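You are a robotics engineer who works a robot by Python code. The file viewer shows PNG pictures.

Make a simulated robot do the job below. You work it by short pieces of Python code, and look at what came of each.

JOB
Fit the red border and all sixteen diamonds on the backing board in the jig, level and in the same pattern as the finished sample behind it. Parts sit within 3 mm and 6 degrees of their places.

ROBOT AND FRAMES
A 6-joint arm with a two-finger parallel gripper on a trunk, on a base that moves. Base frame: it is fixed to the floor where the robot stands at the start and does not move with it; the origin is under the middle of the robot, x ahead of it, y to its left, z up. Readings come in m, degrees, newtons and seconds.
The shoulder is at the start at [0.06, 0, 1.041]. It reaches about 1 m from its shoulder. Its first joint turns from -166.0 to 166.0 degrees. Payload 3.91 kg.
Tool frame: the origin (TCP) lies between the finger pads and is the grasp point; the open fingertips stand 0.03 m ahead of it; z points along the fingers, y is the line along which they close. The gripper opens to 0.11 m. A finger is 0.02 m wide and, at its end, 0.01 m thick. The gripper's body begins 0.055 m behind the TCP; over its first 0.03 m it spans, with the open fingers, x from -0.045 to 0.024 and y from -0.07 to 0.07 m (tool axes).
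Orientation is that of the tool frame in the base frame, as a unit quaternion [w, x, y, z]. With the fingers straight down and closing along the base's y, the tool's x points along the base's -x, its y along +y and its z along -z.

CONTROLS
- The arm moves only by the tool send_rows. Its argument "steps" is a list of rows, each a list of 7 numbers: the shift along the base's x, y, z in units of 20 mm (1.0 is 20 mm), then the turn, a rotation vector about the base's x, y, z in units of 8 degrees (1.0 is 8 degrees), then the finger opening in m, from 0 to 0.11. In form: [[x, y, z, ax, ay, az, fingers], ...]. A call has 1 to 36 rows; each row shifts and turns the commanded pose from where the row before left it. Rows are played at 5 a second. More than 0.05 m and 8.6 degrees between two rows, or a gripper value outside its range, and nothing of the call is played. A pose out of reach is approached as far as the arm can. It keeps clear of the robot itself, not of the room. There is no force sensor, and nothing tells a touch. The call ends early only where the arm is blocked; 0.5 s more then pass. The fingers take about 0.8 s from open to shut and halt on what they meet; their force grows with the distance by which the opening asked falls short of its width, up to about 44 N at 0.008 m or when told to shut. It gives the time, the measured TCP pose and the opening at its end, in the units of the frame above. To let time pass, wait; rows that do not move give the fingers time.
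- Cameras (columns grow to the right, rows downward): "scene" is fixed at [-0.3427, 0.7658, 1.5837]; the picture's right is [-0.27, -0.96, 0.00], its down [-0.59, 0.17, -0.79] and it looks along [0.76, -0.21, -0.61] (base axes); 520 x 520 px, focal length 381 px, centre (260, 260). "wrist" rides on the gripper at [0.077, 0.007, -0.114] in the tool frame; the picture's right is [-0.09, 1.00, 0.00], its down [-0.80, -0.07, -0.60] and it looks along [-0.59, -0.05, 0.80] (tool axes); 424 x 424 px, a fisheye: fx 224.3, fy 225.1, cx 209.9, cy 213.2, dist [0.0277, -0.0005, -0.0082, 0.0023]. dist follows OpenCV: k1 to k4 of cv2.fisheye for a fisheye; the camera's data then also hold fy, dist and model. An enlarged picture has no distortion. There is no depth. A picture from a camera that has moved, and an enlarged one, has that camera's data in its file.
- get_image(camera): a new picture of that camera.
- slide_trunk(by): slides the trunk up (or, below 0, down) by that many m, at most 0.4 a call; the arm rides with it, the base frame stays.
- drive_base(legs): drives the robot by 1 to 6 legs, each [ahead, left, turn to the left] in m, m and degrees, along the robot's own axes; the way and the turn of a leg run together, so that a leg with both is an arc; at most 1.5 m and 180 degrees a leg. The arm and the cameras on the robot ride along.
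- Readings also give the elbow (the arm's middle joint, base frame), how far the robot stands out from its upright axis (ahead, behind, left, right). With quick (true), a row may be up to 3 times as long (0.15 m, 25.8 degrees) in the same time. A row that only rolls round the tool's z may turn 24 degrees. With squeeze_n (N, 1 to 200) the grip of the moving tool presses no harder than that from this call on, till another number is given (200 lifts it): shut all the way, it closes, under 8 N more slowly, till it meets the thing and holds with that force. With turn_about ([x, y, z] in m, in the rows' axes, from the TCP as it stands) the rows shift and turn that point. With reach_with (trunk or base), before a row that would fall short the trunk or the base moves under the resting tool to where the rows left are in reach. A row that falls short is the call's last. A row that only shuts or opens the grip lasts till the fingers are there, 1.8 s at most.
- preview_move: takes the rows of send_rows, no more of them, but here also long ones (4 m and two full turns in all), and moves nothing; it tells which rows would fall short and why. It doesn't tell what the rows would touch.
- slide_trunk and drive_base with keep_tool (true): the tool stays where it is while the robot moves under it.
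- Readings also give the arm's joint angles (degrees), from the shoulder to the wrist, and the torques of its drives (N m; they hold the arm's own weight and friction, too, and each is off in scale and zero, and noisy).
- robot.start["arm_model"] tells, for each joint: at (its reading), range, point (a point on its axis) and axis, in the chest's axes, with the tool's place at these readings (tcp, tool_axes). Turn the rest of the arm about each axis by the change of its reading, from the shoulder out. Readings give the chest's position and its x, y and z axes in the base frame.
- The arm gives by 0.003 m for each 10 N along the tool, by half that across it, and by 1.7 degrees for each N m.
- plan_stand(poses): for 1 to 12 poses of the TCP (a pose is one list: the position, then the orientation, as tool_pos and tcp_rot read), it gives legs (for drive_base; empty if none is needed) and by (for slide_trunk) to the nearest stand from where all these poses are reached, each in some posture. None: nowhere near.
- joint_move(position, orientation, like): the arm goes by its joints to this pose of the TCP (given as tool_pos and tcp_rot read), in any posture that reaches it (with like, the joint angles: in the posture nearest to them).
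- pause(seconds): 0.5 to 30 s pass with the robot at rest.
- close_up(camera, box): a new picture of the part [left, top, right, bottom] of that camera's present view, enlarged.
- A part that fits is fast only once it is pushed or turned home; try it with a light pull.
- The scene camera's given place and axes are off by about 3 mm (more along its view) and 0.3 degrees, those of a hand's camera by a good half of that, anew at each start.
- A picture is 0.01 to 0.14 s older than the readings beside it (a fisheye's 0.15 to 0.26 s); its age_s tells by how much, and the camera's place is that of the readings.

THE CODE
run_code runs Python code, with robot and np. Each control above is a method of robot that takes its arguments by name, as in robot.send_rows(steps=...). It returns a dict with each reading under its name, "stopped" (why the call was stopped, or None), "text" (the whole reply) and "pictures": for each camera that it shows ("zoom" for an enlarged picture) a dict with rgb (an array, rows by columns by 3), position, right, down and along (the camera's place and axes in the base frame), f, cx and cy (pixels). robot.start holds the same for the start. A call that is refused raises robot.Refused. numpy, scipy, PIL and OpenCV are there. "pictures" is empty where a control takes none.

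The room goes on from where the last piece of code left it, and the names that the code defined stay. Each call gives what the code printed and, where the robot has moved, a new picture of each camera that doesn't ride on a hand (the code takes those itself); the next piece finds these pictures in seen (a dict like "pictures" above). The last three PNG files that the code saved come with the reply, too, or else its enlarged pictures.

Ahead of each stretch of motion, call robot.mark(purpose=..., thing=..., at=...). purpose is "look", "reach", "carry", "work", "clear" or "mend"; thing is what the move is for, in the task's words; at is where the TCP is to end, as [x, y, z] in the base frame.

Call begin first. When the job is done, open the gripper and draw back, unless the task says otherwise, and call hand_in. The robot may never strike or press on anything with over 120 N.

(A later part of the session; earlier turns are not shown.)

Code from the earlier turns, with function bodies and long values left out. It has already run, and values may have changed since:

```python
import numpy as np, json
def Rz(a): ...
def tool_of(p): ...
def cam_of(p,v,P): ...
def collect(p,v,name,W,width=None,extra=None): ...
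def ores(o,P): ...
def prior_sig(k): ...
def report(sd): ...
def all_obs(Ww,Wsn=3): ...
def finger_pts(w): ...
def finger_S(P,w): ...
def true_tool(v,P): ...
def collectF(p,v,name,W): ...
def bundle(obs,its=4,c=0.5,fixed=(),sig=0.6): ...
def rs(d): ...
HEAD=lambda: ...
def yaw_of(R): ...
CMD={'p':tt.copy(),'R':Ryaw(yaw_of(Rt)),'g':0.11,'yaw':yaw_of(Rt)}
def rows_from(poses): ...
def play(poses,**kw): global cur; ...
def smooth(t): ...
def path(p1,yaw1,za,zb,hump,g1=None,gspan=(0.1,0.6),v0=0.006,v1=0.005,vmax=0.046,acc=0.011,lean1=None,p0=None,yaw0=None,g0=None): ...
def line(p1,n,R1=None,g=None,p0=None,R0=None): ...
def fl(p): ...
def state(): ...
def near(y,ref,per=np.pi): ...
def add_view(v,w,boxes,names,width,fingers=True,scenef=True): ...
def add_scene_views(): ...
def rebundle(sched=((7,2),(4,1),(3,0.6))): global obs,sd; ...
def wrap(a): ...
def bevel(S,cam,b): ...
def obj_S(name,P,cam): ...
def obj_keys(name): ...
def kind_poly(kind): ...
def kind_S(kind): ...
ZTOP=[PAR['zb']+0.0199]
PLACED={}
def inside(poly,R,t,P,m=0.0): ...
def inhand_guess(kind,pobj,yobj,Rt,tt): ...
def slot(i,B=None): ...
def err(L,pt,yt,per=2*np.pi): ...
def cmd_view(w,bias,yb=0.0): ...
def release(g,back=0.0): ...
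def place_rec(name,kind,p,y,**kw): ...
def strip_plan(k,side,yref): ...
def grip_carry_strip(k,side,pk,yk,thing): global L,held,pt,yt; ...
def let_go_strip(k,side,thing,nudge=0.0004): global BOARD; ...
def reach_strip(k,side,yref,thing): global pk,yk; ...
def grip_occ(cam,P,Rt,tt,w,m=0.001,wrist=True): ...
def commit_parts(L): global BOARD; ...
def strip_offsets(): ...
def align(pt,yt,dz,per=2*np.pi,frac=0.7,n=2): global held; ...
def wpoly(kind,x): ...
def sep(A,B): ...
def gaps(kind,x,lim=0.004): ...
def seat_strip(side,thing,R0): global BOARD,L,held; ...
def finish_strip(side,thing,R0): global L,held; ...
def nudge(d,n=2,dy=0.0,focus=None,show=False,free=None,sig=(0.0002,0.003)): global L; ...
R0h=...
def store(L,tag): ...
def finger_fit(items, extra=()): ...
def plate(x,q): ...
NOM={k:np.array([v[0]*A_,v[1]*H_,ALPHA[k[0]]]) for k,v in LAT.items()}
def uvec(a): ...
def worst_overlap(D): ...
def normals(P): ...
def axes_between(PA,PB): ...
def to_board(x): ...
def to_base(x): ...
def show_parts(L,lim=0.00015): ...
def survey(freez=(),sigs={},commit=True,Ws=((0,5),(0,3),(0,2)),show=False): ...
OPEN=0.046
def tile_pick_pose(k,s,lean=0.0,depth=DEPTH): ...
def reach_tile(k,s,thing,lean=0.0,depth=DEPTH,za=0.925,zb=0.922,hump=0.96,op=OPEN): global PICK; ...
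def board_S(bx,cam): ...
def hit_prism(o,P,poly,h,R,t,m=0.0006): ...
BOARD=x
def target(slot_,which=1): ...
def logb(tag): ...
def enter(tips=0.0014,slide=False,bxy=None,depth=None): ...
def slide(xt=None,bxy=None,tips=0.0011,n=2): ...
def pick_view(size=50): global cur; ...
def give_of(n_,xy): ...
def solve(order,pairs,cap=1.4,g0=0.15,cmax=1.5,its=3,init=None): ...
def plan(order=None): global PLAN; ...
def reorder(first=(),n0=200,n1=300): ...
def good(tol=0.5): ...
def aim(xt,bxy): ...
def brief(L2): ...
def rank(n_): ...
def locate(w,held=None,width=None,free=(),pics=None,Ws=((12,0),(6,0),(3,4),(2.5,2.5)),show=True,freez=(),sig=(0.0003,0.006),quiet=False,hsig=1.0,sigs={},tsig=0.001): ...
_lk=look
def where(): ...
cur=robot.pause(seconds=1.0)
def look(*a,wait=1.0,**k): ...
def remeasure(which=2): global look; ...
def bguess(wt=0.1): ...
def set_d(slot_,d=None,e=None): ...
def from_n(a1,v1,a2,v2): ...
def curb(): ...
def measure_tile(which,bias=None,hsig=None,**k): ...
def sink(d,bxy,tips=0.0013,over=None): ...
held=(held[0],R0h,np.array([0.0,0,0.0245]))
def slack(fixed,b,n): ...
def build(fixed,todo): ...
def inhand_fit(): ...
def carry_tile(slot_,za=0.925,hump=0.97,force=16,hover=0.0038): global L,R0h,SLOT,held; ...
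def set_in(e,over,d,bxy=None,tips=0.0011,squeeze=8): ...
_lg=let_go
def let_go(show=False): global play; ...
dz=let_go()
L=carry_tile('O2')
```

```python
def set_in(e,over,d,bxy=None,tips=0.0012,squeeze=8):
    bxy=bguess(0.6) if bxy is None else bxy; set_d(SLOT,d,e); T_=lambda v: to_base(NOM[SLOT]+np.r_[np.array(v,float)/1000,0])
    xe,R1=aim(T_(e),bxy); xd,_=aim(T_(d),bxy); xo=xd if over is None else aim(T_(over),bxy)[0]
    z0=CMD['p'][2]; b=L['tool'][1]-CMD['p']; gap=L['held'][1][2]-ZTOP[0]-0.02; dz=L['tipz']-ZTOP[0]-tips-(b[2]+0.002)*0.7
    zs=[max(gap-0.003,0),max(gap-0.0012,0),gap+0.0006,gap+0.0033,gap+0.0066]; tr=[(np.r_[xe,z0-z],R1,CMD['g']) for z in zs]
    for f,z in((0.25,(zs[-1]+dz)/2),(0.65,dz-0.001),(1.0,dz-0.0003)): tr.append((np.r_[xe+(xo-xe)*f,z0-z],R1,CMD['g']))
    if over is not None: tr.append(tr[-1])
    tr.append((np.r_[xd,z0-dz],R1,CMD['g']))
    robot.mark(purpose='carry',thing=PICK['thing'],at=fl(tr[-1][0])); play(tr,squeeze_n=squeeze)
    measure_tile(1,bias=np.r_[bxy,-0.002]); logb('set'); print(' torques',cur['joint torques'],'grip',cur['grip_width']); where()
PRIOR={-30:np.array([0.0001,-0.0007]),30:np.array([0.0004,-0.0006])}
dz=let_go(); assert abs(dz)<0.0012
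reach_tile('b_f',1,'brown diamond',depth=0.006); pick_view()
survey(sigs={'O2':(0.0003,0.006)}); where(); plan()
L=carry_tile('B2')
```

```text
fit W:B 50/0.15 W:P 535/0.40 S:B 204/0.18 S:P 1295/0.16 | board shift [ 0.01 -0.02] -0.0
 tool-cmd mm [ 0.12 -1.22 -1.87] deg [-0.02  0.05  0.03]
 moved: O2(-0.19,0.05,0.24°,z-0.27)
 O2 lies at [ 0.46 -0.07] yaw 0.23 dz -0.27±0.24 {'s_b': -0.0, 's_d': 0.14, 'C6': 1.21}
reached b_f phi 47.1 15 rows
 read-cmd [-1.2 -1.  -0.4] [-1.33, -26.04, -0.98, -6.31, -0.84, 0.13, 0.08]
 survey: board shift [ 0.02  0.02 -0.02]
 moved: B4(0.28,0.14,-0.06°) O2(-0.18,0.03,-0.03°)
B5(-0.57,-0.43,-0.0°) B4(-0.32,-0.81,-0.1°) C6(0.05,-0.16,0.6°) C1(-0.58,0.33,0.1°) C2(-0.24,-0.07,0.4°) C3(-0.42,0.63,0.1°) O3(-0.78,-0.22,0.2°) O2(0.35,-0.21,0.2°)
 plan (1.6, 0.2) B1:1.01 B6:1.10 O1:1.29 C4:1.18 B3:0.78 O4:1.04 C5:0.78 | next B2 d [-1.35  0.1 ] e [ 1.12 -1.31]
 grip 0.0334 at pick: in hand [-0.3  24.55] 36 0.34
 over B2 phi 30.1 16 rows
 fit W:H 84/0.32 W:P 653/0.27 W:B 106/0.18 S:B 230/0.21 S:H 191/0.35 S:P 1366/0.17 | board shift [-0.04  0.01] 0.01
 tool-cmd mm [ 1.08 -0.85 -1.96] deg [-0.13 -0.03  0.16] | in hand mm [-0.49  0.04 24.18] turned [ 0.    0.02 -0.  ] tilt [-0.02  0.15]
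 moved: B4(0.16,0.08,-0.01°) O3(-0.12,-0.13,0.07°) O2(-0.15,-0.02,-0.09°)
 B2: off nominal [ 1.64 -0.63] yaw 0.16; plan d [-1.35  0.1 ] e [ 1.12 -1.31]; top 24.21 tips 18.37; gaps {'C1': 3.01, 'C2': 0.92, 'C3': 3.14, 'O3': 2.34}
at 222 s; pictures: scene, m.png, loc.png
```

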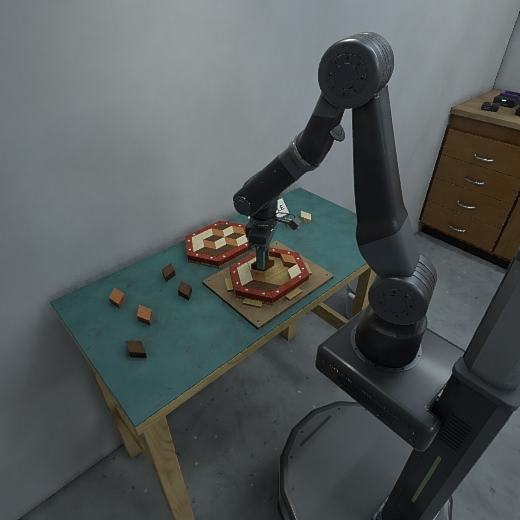

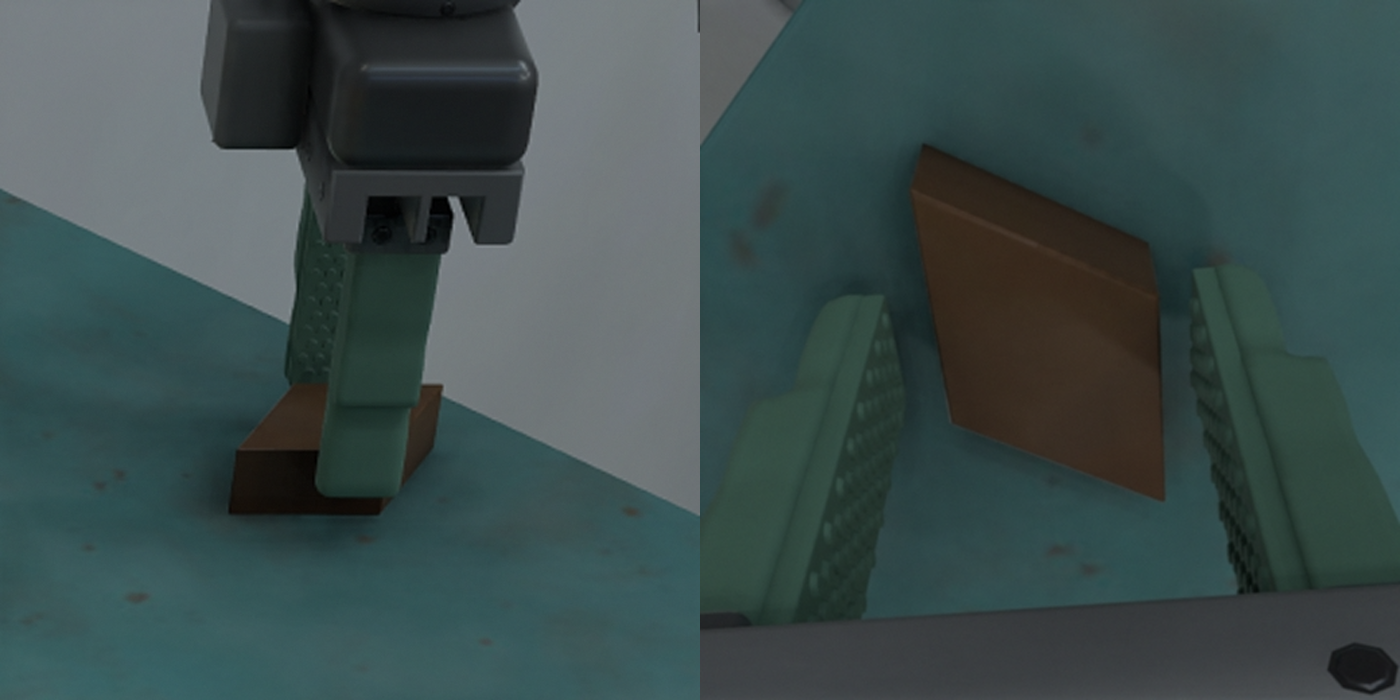

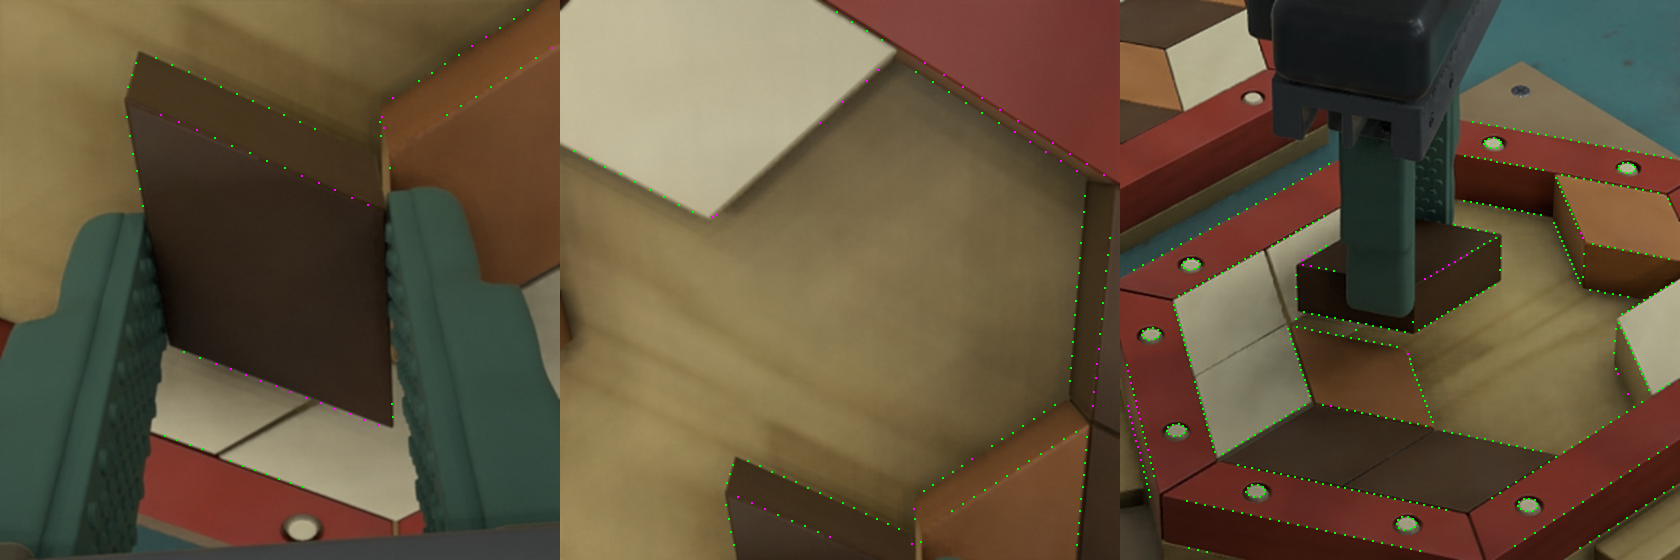

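```python
set_in((1.0,-1.5),(-1.5,1.1),(-1.25,0.65))
```

```text
fit W:H 86/0.29 W:P 591/0.27 W:B 110/0.31 S:B 230/0.20 S:H 133/0.62 S:P 1300/0.20 | board shift [0.03 0.03] 0.0
 tool-cmd mm [ 0.21 -0.72 -1.45] deg [ 0.08 -0.01  0.12] | in hand mm [-0.45  0.04 24.16] turned [ 0.    0.01 -0.  ] tilt [-0.01 -0.08]
 moved: C2(0.16,0.08,0.02°)
 B2: off nominal [-1.62  0.09] yaw 0.11; plan d [-1.25  0.65] e [ 1.  -1.5]; top 7.59 tips 1.74; gaps {'C1': 0.87, 'C2': 0.33, 'C3': 0.01, 'O3': -0.0}
 torques [-0.98, -16.28, -1.06, -4.1, -0.52, 0.24, 0.03] grip 0.0337
B5(-0.60,-0.44,-0.1°) B4(-0.32,-0.64,-0.1°) C6(0.09,-0.21,0.6°) C1(-0.50,0.43,0.1°) C2(-0.25,0.13,0.4°) C3(-0.39,0.57,0.3°) O3(-0.82,-0.43,0.2°) O2(0.34,-0.38,0.1°)
at 225 s; pictures: scene, loc.png
```

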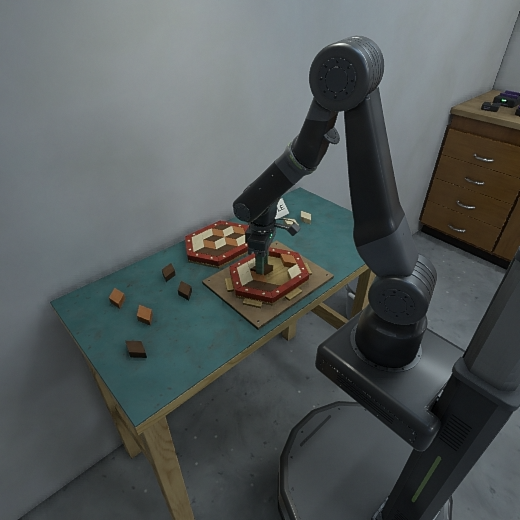

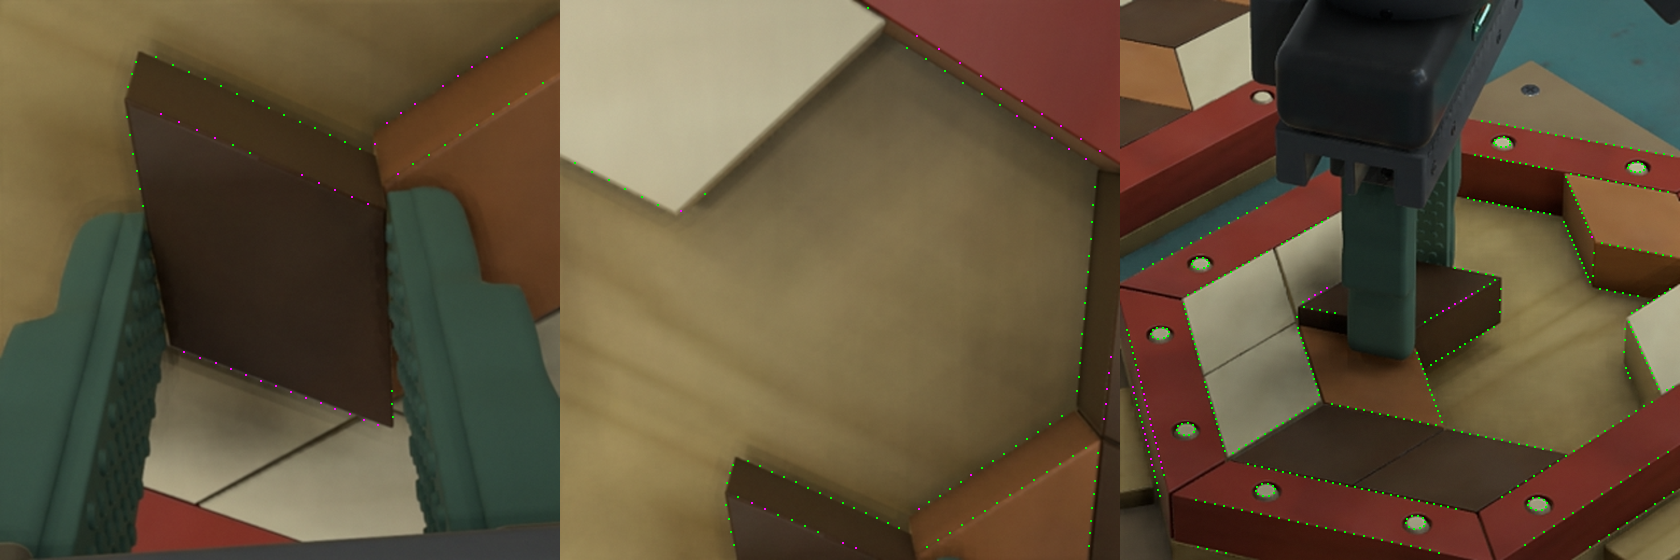

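```python
set_d('B2',(-1.1,0.95)); slide(bxy=curb()*0.7+0.3*PRIOR[30],tips=0.0013,n=2); where()
```

```text
fit W:H 88/0.34 W:P 597/0.27 W:B 108/0.29 S:B 230/0.20 S:H 133/0.67 S:P 1301/0.19 | board shift [0.01 0.03] 0.01
 tool-cmd mm [ 0.35 -0.52 -1.53] deg [0.05 0.04 0.11] | in hand mm [-0.44  0.04 24.14] turned [ 0.    0.01 -0.  ] tilt [ 0.04 -0.05]
 moved: C2(0.21,0.11,0.02°)
 B2: off nominal [-1.17  1.03] yaw 0.10; plan d [-1.1   0.95] e [ 1.  -1.5]; top 7.09 tips 1.23; gaps {'C1': -0.02, 'C2': -0.4, 'C3': 0.19, 'O3': 0.86}
 torques [-1.0, -16.57, -1.09, -5.12, -0.71, -0.15, 0.0]
B5(-0.59,-0.44,-0.1°) B4(-0.32,-0.64,-0.1°) C6(0.08,-0.24,0.7°) C1(-0.46,0.49,0.1°) C2(-0.25,0.36,0.4°) C3(-0.39,0.55,0.5°) O3(-0.79,-0.44,0.1°) O2(0.35,-0.41,0.1°)
at 227 s; pictures: scene, loc.png
```

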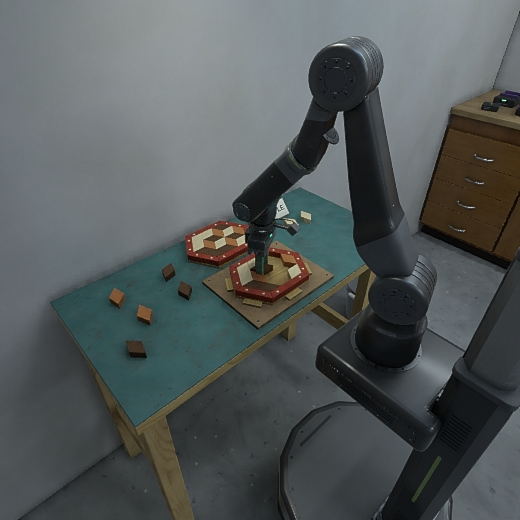

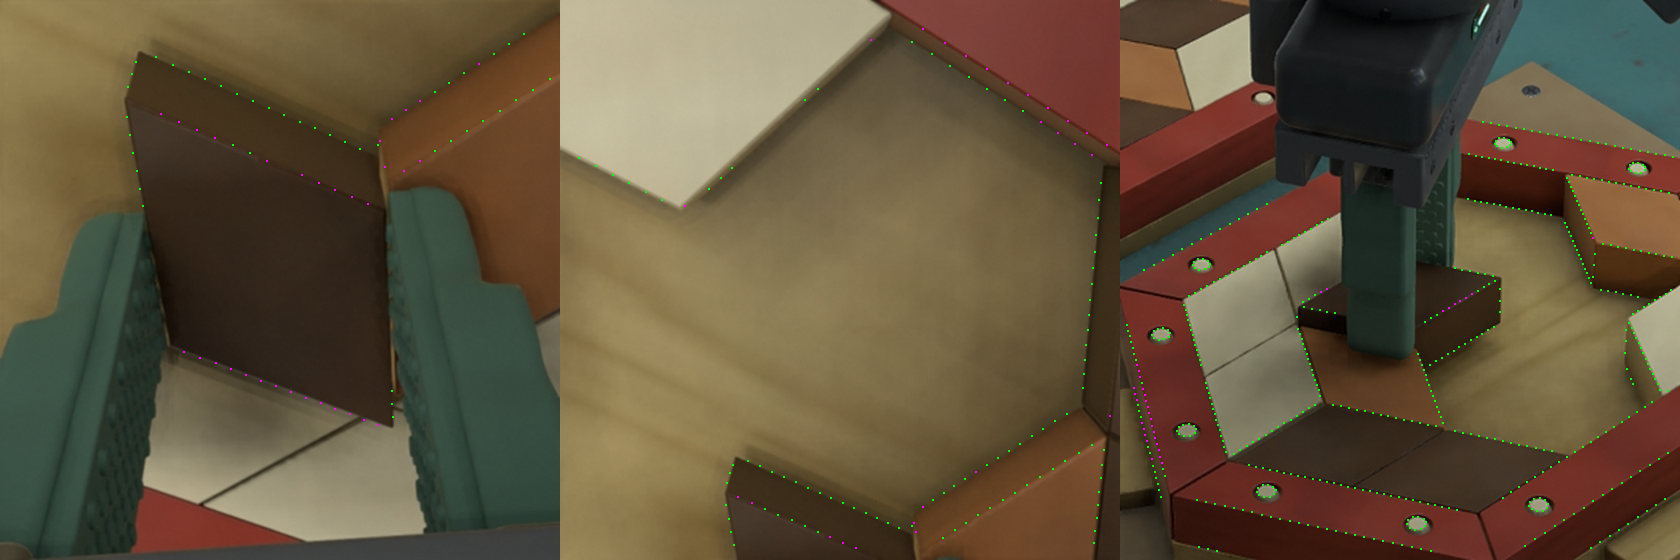

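```python
def let_go(back=(0,0),show=False):
    global L,cur
    b=L['tool'][1]-CMD['p']; x=L['hx'].copy(); up=max(0.0009-(L['tipz']-ZTOP[0]),0); sh=Rz(BOARD[2])@np.r_[np.array(back,float)/1000,0]; x[:2]+=sh[:2]
    robot.mark(purpose='clear',thing=PICK['thing'],at=fl(CMD['p']+[0,0,0.03]))
    p=CMD['p']+sh+[0,0,up if up>0.0003 else 0]
    play(([(p,CMD['R'],CMD['g'])]*2 if np.linalg.norm(p-CMD['p'])>0 else [])+[(p,CMD['R'],OPEN)]); PLACED[SLOT]=dict(kind='d',x=x,new=True,src=PICK['k'])
    L=_lk(None,np.r_[x[:2],ZTOP[0]],bias=b,free=list(PLACED),sigs={SLOT:(0.0008,0.015)},freez=[SLOT],wait=0.7,show=show,tsig=0.0005,Ws=((8,0),(4,0),(3,4),(2.5,2.5))); show_parts(L); commit_parts(L)
    d=to_board(PLACED[SLOT]['x'])-NOM[SLOT]; g=gaps('d',PLACED[SLOT]['x']); g.pop(SLOT); dz=L['pd'][SLOT][3]
    print(f" {SLOT} lies at {(d[:2]*1000).round(2)} yaw {np.degrees(d[2]):.2f} dz {dz*1000:.2f}±{L['psd'][SLOT][3]*1000:.2f}",g)
    store(L,SLOT+' down'); return dz
dz=let_go((-0.05,-0.35)); assert abs(dz)<0.0012
reach_tile('b_d',1,'brown diamond',depth=0.0055); pick_view()
survey(sigs={'B2':(0.0003,0.006)}); where(); plan()
L=carry_tile('B1')
```

```text
fit W:P 699/0.26 W:B 109/0.30 S:B 230/0.21 S:P 1457/0.19 | board shift [-0.02 -0.  ] -0.01
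 tool-cmd mm [ 0.84 -0.8  -2.16] deg [-0.   -0.01  0.11]
 moved: B2(0.05,-0.45,-0.11°)
 B2 lies at [-0.79  0.53] yaw -0.01 dz 0.01±0.20 {'C1': 0.46, 'C2': 0.19, 'C3': 0.63, 'O3': 0.95}
reached b_d phi -76.0 18 rows
 read-cmd [-1.2  0.5 -1.1] [-1.1, -26.85, -0.97, -6.41, -0.78, 0.12, -0.03]
 survey: board shift [ 0.03 -0.01  0.01]
B5(-0.56,-0.42,-0.1°) B4(-0.32,-0.63,-0.1°) C6(0.05,-0.22,0.7°) C1(-0.42,0.53,0.1°) C2(-0.20,0.50,0.3°) C3(-0.41,0.56,0.6°) O3(-0.82,-0.44,0.1°) O2(0.32,-0.43,0.0°) B2(-0.73,0.50,-0.1°)
 plan (1.6, 0.2) B1:1.19 B6:1.16 O1:0.91 C4:1.09 B3:0.61 O4:0.86 C5:0.96 | next B1 d [0.41 0.41] e [-0.41 -0.63]
 grip 0.0336 at pick: in hand [-1.3  26.76] 37 0.28
 over B1 phi 30.1 18 rows
 fit W:B 104/0.26 W:H 84/0.43 W:P 702/0.23 S:B 168/0.20 S:H 192/0.37 S:P 1393/0.17 | board shift [-0.02 -0.03] -0.0
 tool-cmd mm [ 1.1  -0.39 -1.23] deg [-0.14 -0.17 -0.13] | in hand mm [-0.12  0.04 25.1 ] turned [ 0. -0. -0.] tilt [-0.17  0.14]
 B1: off nominal [ 0.37 -0.86] yaw -0.13; plan d [0.41 0.41] e [-0.41 -0.63]; top 26.22 tips 21.32; gaps {'l_a': 1.54, 's_d': 0.64, 'C2': 1.98, 'O2': 0.39}
at 240 s; pictures: scene, m.png, loc.png
```

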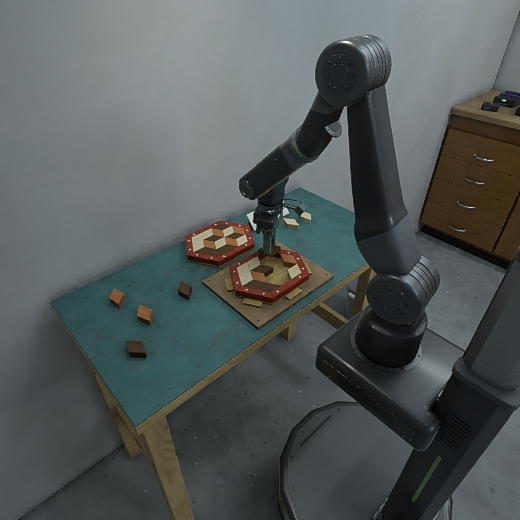

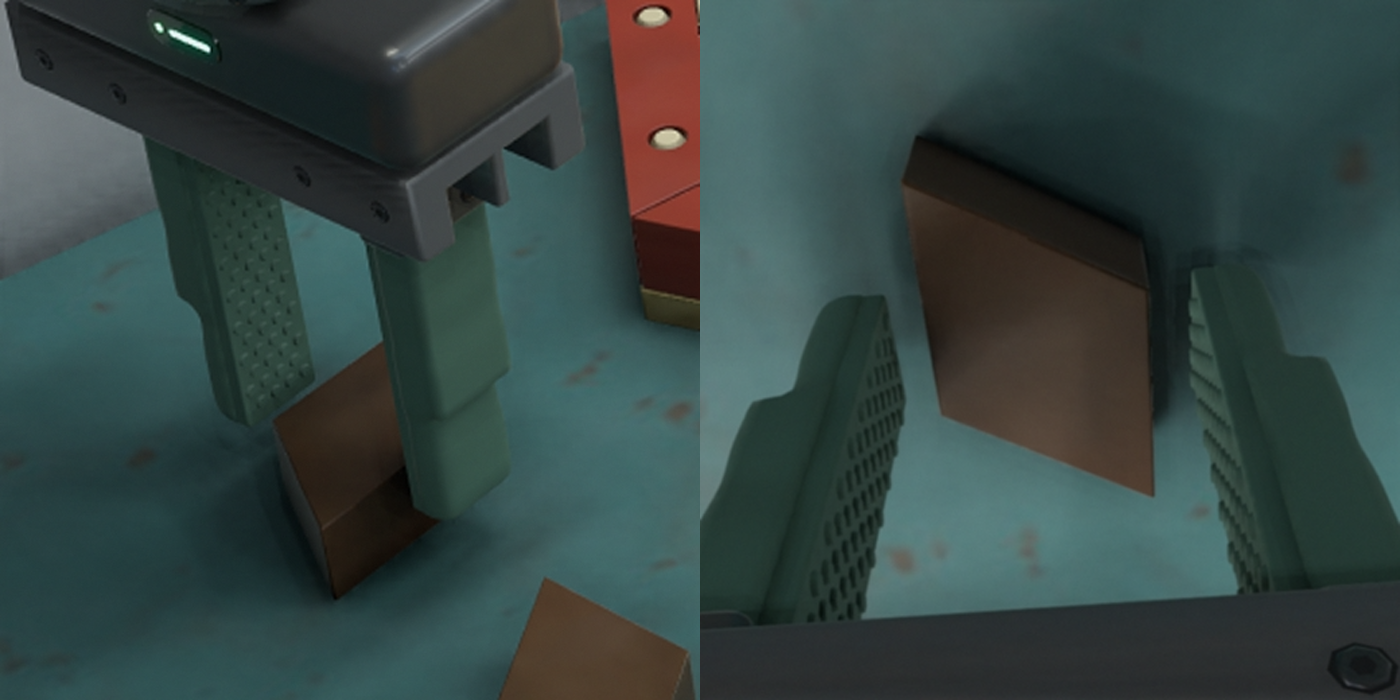

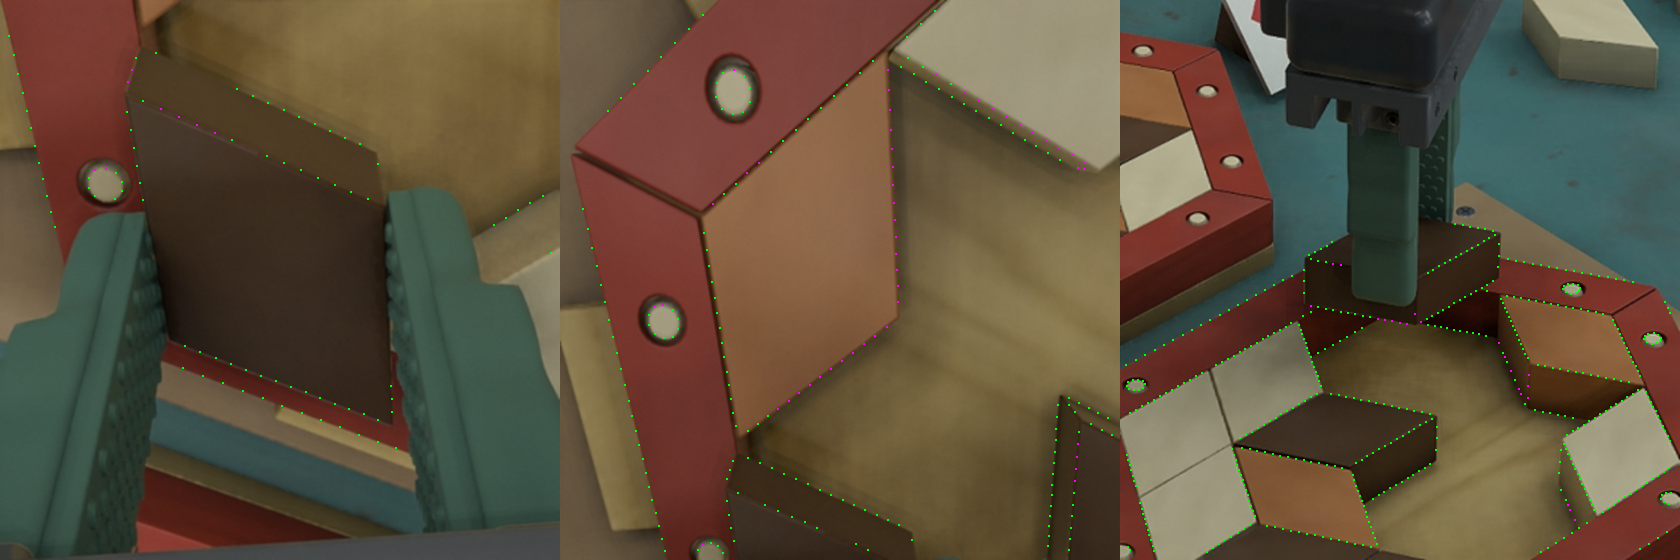

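```python
_if=inhand_fit
def inhand_fit():
    g=_if(); z=held[2][2]; return np.array([g[0]+(g[2]-z)*0.55,g[1],z])   # keep only what lies across the camera's ray
HS=1.0; held=(held[0],R0h,np.array([0,0,0.0245])); remeasure(); HS=0.25
set_in((-0.45,-0.65),(0.8,1.0),(0.4,0.5)); strip_offsets()
```

```text
fit W:B 104/0.25 W:H 84/0.51 W:P 699/0.24 S:B 168/0.18 S:H 195/0.34 S:P 1392/0.18 | board shift [-0.02  0.01] 0.01
 tool-cmd mm [ 1.15 -0.35 -1.43] deg [-0.13 -0.1  -0.12] | in hand mm [ 0.06  0.04 24.75] turned [ 0.   -0.03 -0.  ] tilt [-0.12  0.11]
 B1: off nominal [ 0.46 -0.97] yaw -0.12; plan d [0.41 0.41] e [-0.41 -0.63]; top 26.38 tips 21.12; gaps {'l_a': 1.55, 's_d': 0.55, 'C2': 2.09, 'O2': 0.27}
 fit W:B 75/0.31 W:H 74/0.33 W:P 577/0.30 S:B 184/0.21 S:H 174/0.60 S:P 1365/0.16 | board shift [ 0.03 -0.01] -0.01
 tool-cmd mm [ 1.04 -0.5  -1.37] deg [-0.06 -0.02 -0.1 ] | in hand mm [ 0.03  0.04 24.53] turned [-0.   -0.01  0.  ] tilt [-0.02  0.05]
 B1: off nominal [0.42 0.63] yaw -0.10; plan d [0.4 0.5] e [-0.45 -0.65]; top 7.14 tips 1.66; gaps {'l_a': -0.03, 's_d': -0.14, 'C2': 1.28, 'O2': 1.72}
 torques [-0.63, -17.67, -1.02, -4.85, -0.85, 0.1, 0.01] grip 0.0337
B5(-0.57,-0.43,-0.0°) B4(-0.32,-0.61,-0.1°) C6(0.11,-0.17,0.6°) C1(-0.45,0.58,0.1°) C2(-0.19,0.57,0.2°) C3(-0.44,0.60,0.7°) O3(-0.89,-0.47,0.1°) O2(0.32,-0.47,-0.1°) B2(-0.69,0.45,-0.3°)
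   l_a along, outward mm [-0.21  0.35] deg -0.19
   s_a along, outward mm [-0.14  0.16] deg -0.01
   l_b along, outward mm [-0.37  0.27] deg 0.01
   s_b along, outward mm [0.53 0.16] deg 0.05
   s_d along, outward mm [0.08 0.11] deg 0.01
   s_c along, outward mm [-0.37  0.49] deg 0.01
at 243 s; pictures: scene, loc.png
```

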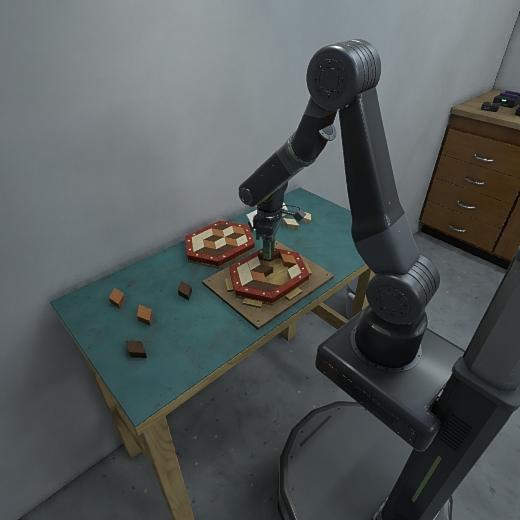

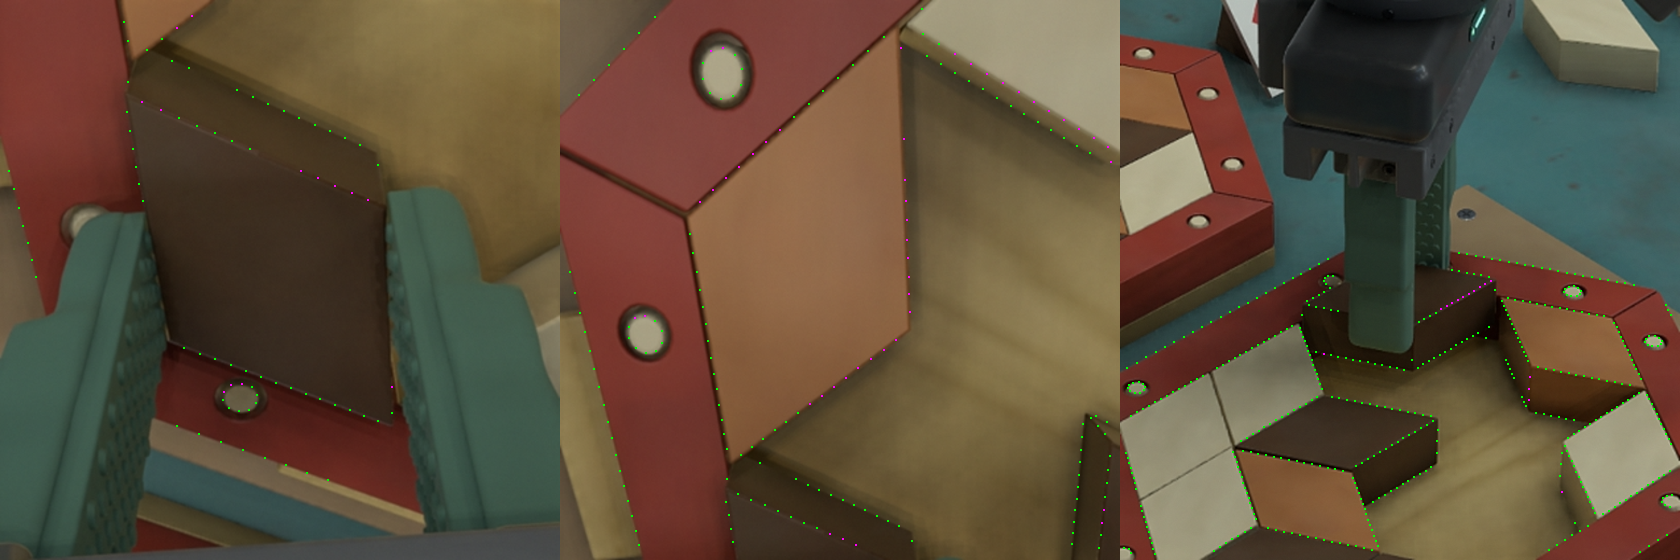

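```python
PRIOR[30]=np.array([0.0007,-0.0005])
dz=let_go((-0.2,-0.15)); assert abs(dz)<0.0012
reach_tile('b_c',1,'brown diamond',depth=0.006); pick_view()
survey(sigs={'B1':(0.0003,0.006)}); where(); plan(); cand=reorder(['B6'],n0=60,n1=80)
L=carry_tile('B6')
```

```text
fit W:B 71/0.19 W:P 694/0.32 S:B 180/0.21 S:P 1590/0.17 | board shift [ 0. -0.] 0.0
 tool-cmd mm [ 1.06  0.11 -0.99] deg [-0.03  0.02 -0.1 ]
 moved: B1(-0.19,0.27,0.60°,z-0.06)
 B1 lies at [-0.11  0.44] yaw 0.50 dz -0.06±0.29 {'l_a': 0.07, 's_d': 0.12, 'C2': 0.85, 'O2': 1.88}
reached b_c phi -47.2 15 rows
 read-cmd [-1.8  0.4  0.2] [-0.8, -23.57, -1.06, -5.45, -0.67, 0.08, -0.03]
 survey: board shift [ 0.03  0.02 -0.  ]
B5(-0.57,-0.43,-0.0°) B4(-0.32,-0.62,-0.1°) C6(0.09,-0.17,0.6°) C1(-0.42,0.56,0.1°) C2(-0.17,0.55,0.1°) C3(-0.43,0.58,0.7°) O3(-0.85,-0.44,0.1°) O2(0.27,-0.50,-0.1°) B2(-0.66,0.49,-0.3°) B1(-0.11,0.36,0.5°)
 plan (1.6, 0.2) B6:1.14 O1:0.50 C4:1.16 B3:0.45 O4:0.95 C5:0.88 | next B6 d [-0.78 -0.56] e [0.23 0.41]
-1.811 B6:1.14 C4:1.20 B3:0.67 O4:1.00 C5:0.88 O1:0.50
-1.81 B6:1.14 C4:1.20 B3:0.67 O1:0.50 O4:1.00 C5:0.88
-1.81 B6:1.14 C4:1.20 B3:0.67 O1:0.50 O4:1.00 C5:0.88
 grip 0.0337 at pick: in hand [-2.02 27.45] 37 0.2
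 over B6 phi 30.1 15 rows
 fit W:B 104/0.28 W:H 87/0.50 W:P 524/0.27 S:B 160/0.19 S:H 190/0.20 S:P 1277/0.14 | board shift [-0.02  0.02] 0.03
 tool-cmd mm [ 0.58 -0.75 -0.93] deg [ 0.01 -0.09 -0.14] | in hand mm [-0.32  0.04 24.78] turned [-0.   -0.03  0.  ] tilt [-0.1  -0.03]
 B6: off nominal [0.32 0.41] yaw -0.17; plan d [-0.78 -0.56] e [0.23 0.41]; top 24.08 tips 18.86; gaps {'l_b': 1.06, 'B5': 1.67, 'B4': 1.64, 'C6': 1.03, 'O3': 1.23}
at 254 s; pictures: scene, m.png, loc.png
```

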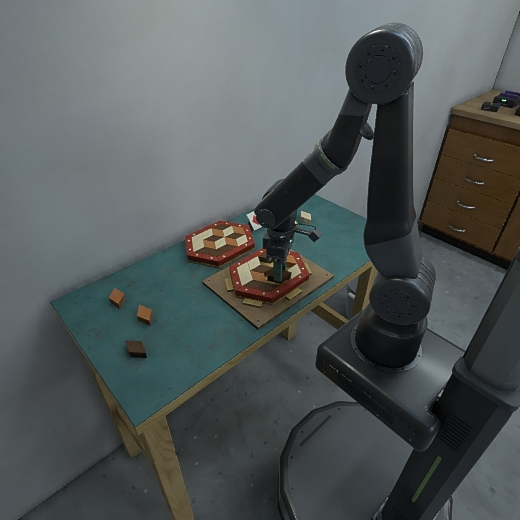

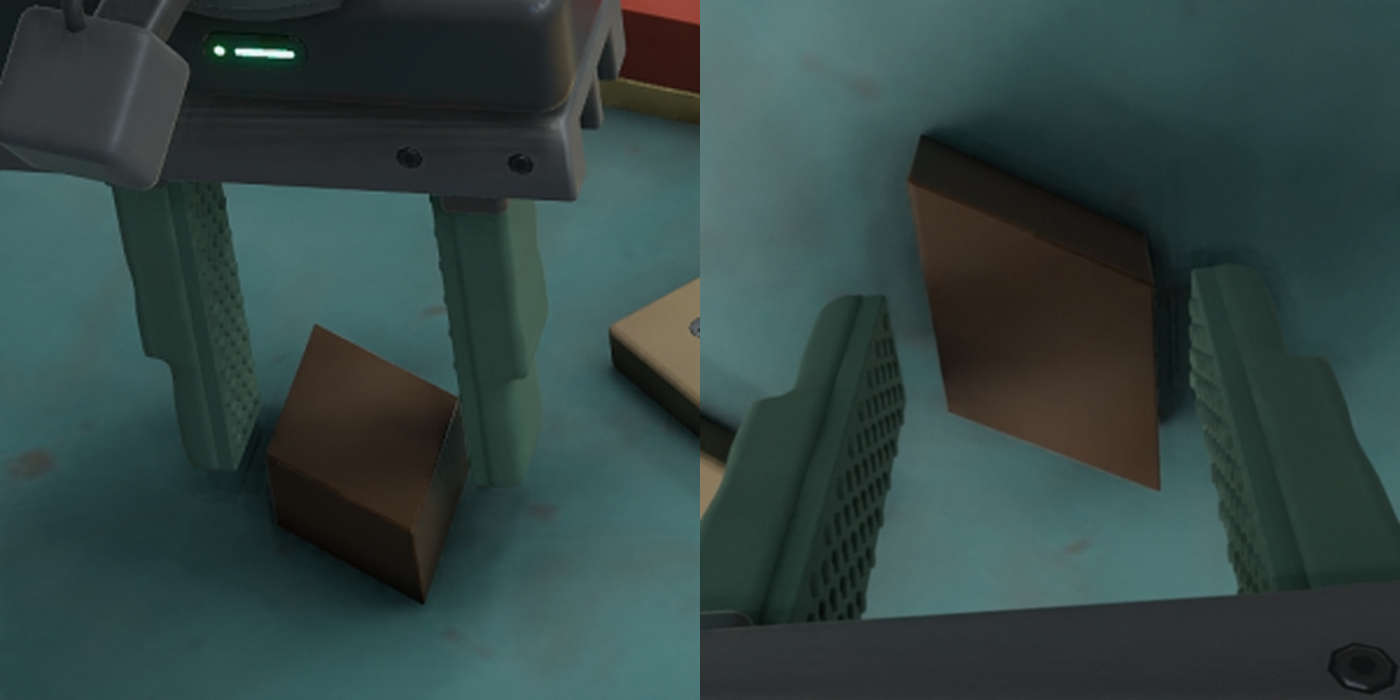

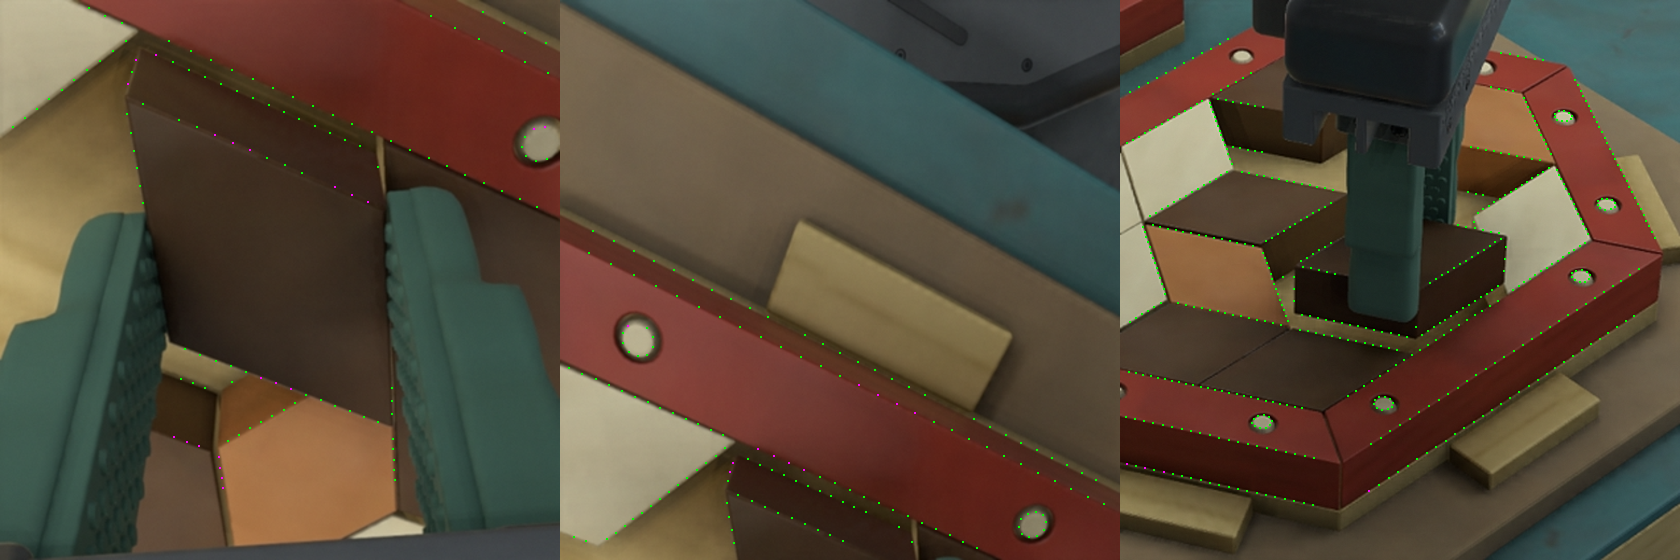

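```python
set_in((0.25,0.45),(-1.25,-0.95),(-0.85,-0.5))
```

```text
fit W:B 91/0.25 W:H 50/0.18 W:P 430/0.22 S:B 160/0.19 S:H 95/0.17 S:P 1160/0.17 | board shift [-0.1  -0.04] 0.0
 tool-cmd mm [ 0.68 -1.26 -1.23] deg [-0.02 -0.11 -0.1 ] | in hand mm [-0.24  0.04 24.9 ] turned [-0. -0.  0.] tilt [-0.11  0.02]
 B6: off nominal [-0.21 -0.71] yaw -0.10; plan d [-0.85 -0.5 ] e [0.25 0.45]; top 6.76 tips 1.66; gaps {'l_b': 0.02, 'B5': 0.66, 'B4': 0.58, 'C6': 1.2, 'O3': 1.33}
 torques [-1.14, -13.24, -1.12, -2.74, -0.36, 0.51, 0.06] grip 0.0334
B5(-0.59,-0.44,-0.1°) B4(-0.32,-0.62,-0.1°) C6(0.05,-0.22,0.5°) C1(-0.38,0.58,0.1°) C2(-0.12,0.57,0.0°) C3(-0.40,0.65,0.6°) O3(-0.80,-0.31,0.1°) O2(0.27,-0.41,0.0°) B2(-0.67,0.63,-0.4°) B1(-0.06,0.27,0.5°)
at 257 s; pictures: scene, loc.png
```

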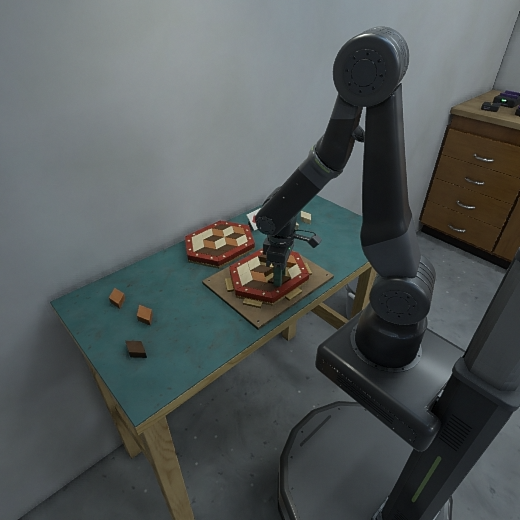

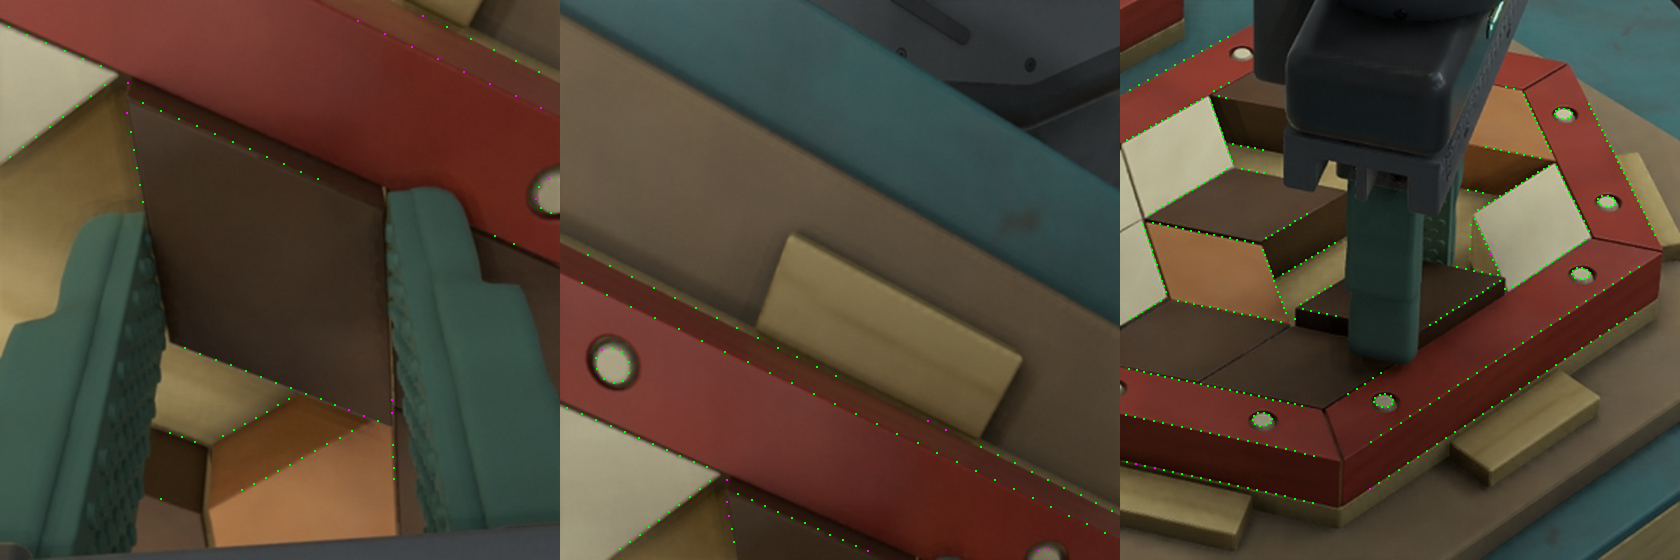

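```python
import inspect
remeasure(1); where(); print(cur['joint torques'],curb()*1000)
print({k:(to_board(np.r_[0,0,0]) is None) for k in []})
print({k:(NOM[k]*[1000,1000,57.3]).round(1).tolist() for k in NOM})
```

```text
fit W:B 91/0.31 W:H 50/0.15 W:P 431/0.24 S:B 160/0.18 S:H 94/0.18 S:P 1167/0.16 | board shift [-0. -0.] 0.0
 tool-cmd mm [ 0.69 -1.28 -1.19] deg [-0.01 -0.09 -0.09] | in hand mm [-0.25  0.04 24.94] turned [-0. -0.  0.] tilt [-0.09  0.01]
 B6: off nominal [-0.21 -0.7 ] yaw -0.09; plan d [-0.85 -0.5 ] e [0.25 0.45]; top 6.75 tips 1.69; gaps {'l_b': 0.03, 'B5': 0.67, 'B4': 0.59, 'C6': 1.19, 'O3': 1.34}
B5(-0.59,-0.44,-0.1°) B4(-0.32,-0.62,-0.1°) C6(0.06,-0.22,0.5°) C1(-0.37,0.60,0.1°) C2(-0.11,0.58,0.0°) C3(-0.39,0.67,0.6°) O3(-0.80,-0.28,0.1°) O2(0.27,-0.42,0.0°) B2(-0.69,0.66,-0.4°) B1(-0.06,0.23,0.4°)
[-1.14, -13.24, -1.12, -2.74, -0.36, 0.51, 0.06] [ 0.69189148 -1.28423666]
{}
{'C1': [-50.0, 52.0, 30.0], 'C2': [-10.0, 52.0, 30.0], 'C3': [-70.0, 17.3, 30.0], 'C4': [50.0, 17.3, 30.0], 'C5': [-10.0, -17.3, 30.0], 'C6': [50.0, -52.0, 30.0], 'B1': [50.0, 52.0, 150.0], 'B2': [-10.0, 17.3, 150.0], 'B3': [50.0, -17.3, 150.0], 'B4': [-70.0, -17.3, 150.0], 'B5': [-50.0, -52.0, 150.0], 'B6': [-10.0, -52.0, 150.0], 'O1': [20.0, 34.6, 90.0], 'O2': [80.0, 0.0, 90.0], 'O3': [-40.0, 0.0, 90.0], 'O4': [20.0, -34.6, 90.0]}
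at 257 s; pictures: loc.png
```

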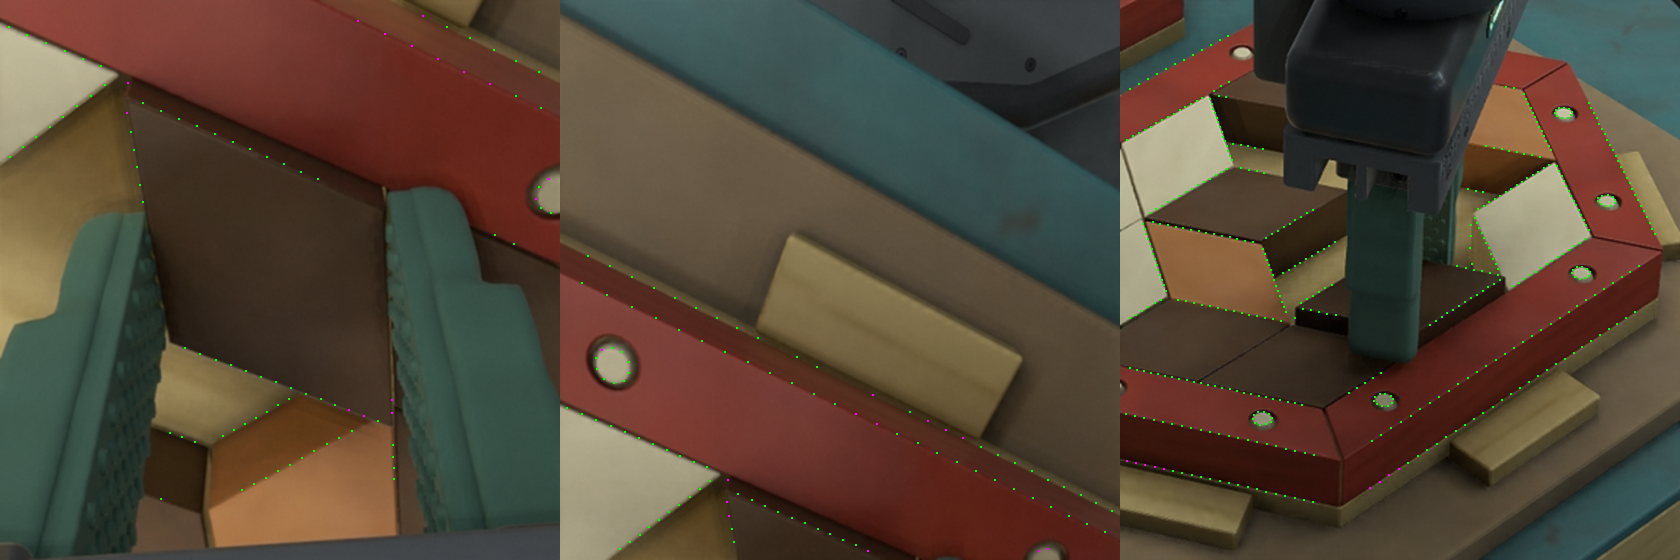

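```python
set_d('B6',(-0.95,-0.55))
robot.mark(purpose='carry',thing=PICK['thing'],at=fl(CMD['p']))
slide(bxy=curb()*0.7+0.3*PRIOR[30],tips=0.0013); where()
```

```text
fit W:B 90/0.36 W:H 50/0.20 W:P 429/0.22 S:B 160/0.18 S:H 93/0.17 S:P 1152/0.17 | board shift [-0.03 -0.  ] -0.0
 tool-cmd mm [ 0.58 -1.14 -1.14] deg [-0.02 -0.1  -0.1 ] | in hand mm [-0.3   0.04 24.99] turned [-0. -0.  0.] tilt [-0.1   0.02]
 B6: off nominal [-0.93 -0.63] yaw -0.10; plan d [-0.95 -0.55] e [0.25 0.45]; top 6.37 tips 1.35; gaps {'l_b': 0.06, 'B5': 0.08, 'B4': 0.38, 'C6': 1.81, 'O3': 0.99}
 torques [-1.33, -13.34, -1.08, -2.89, -0.3, 0.35, 0.05]
B5(-0.59,-0.44,-0.1°) B4(-0.32,-0.62,-0.1°) C6(0.07,-0.21,0.6°) C1(-0.35,0.60,0.1°) C2(-0.10,0.58,-0.0°) C3(-0.37,0.69,0.6°) O3(-0.76,-0.27,0.1°) O2(0.26,-0.41,0.0°) B2(-0.70,0.68,-0.4°) B1(-0.06,0.20,0.4°)
at 259 s; pictures: scene, loc.png
```

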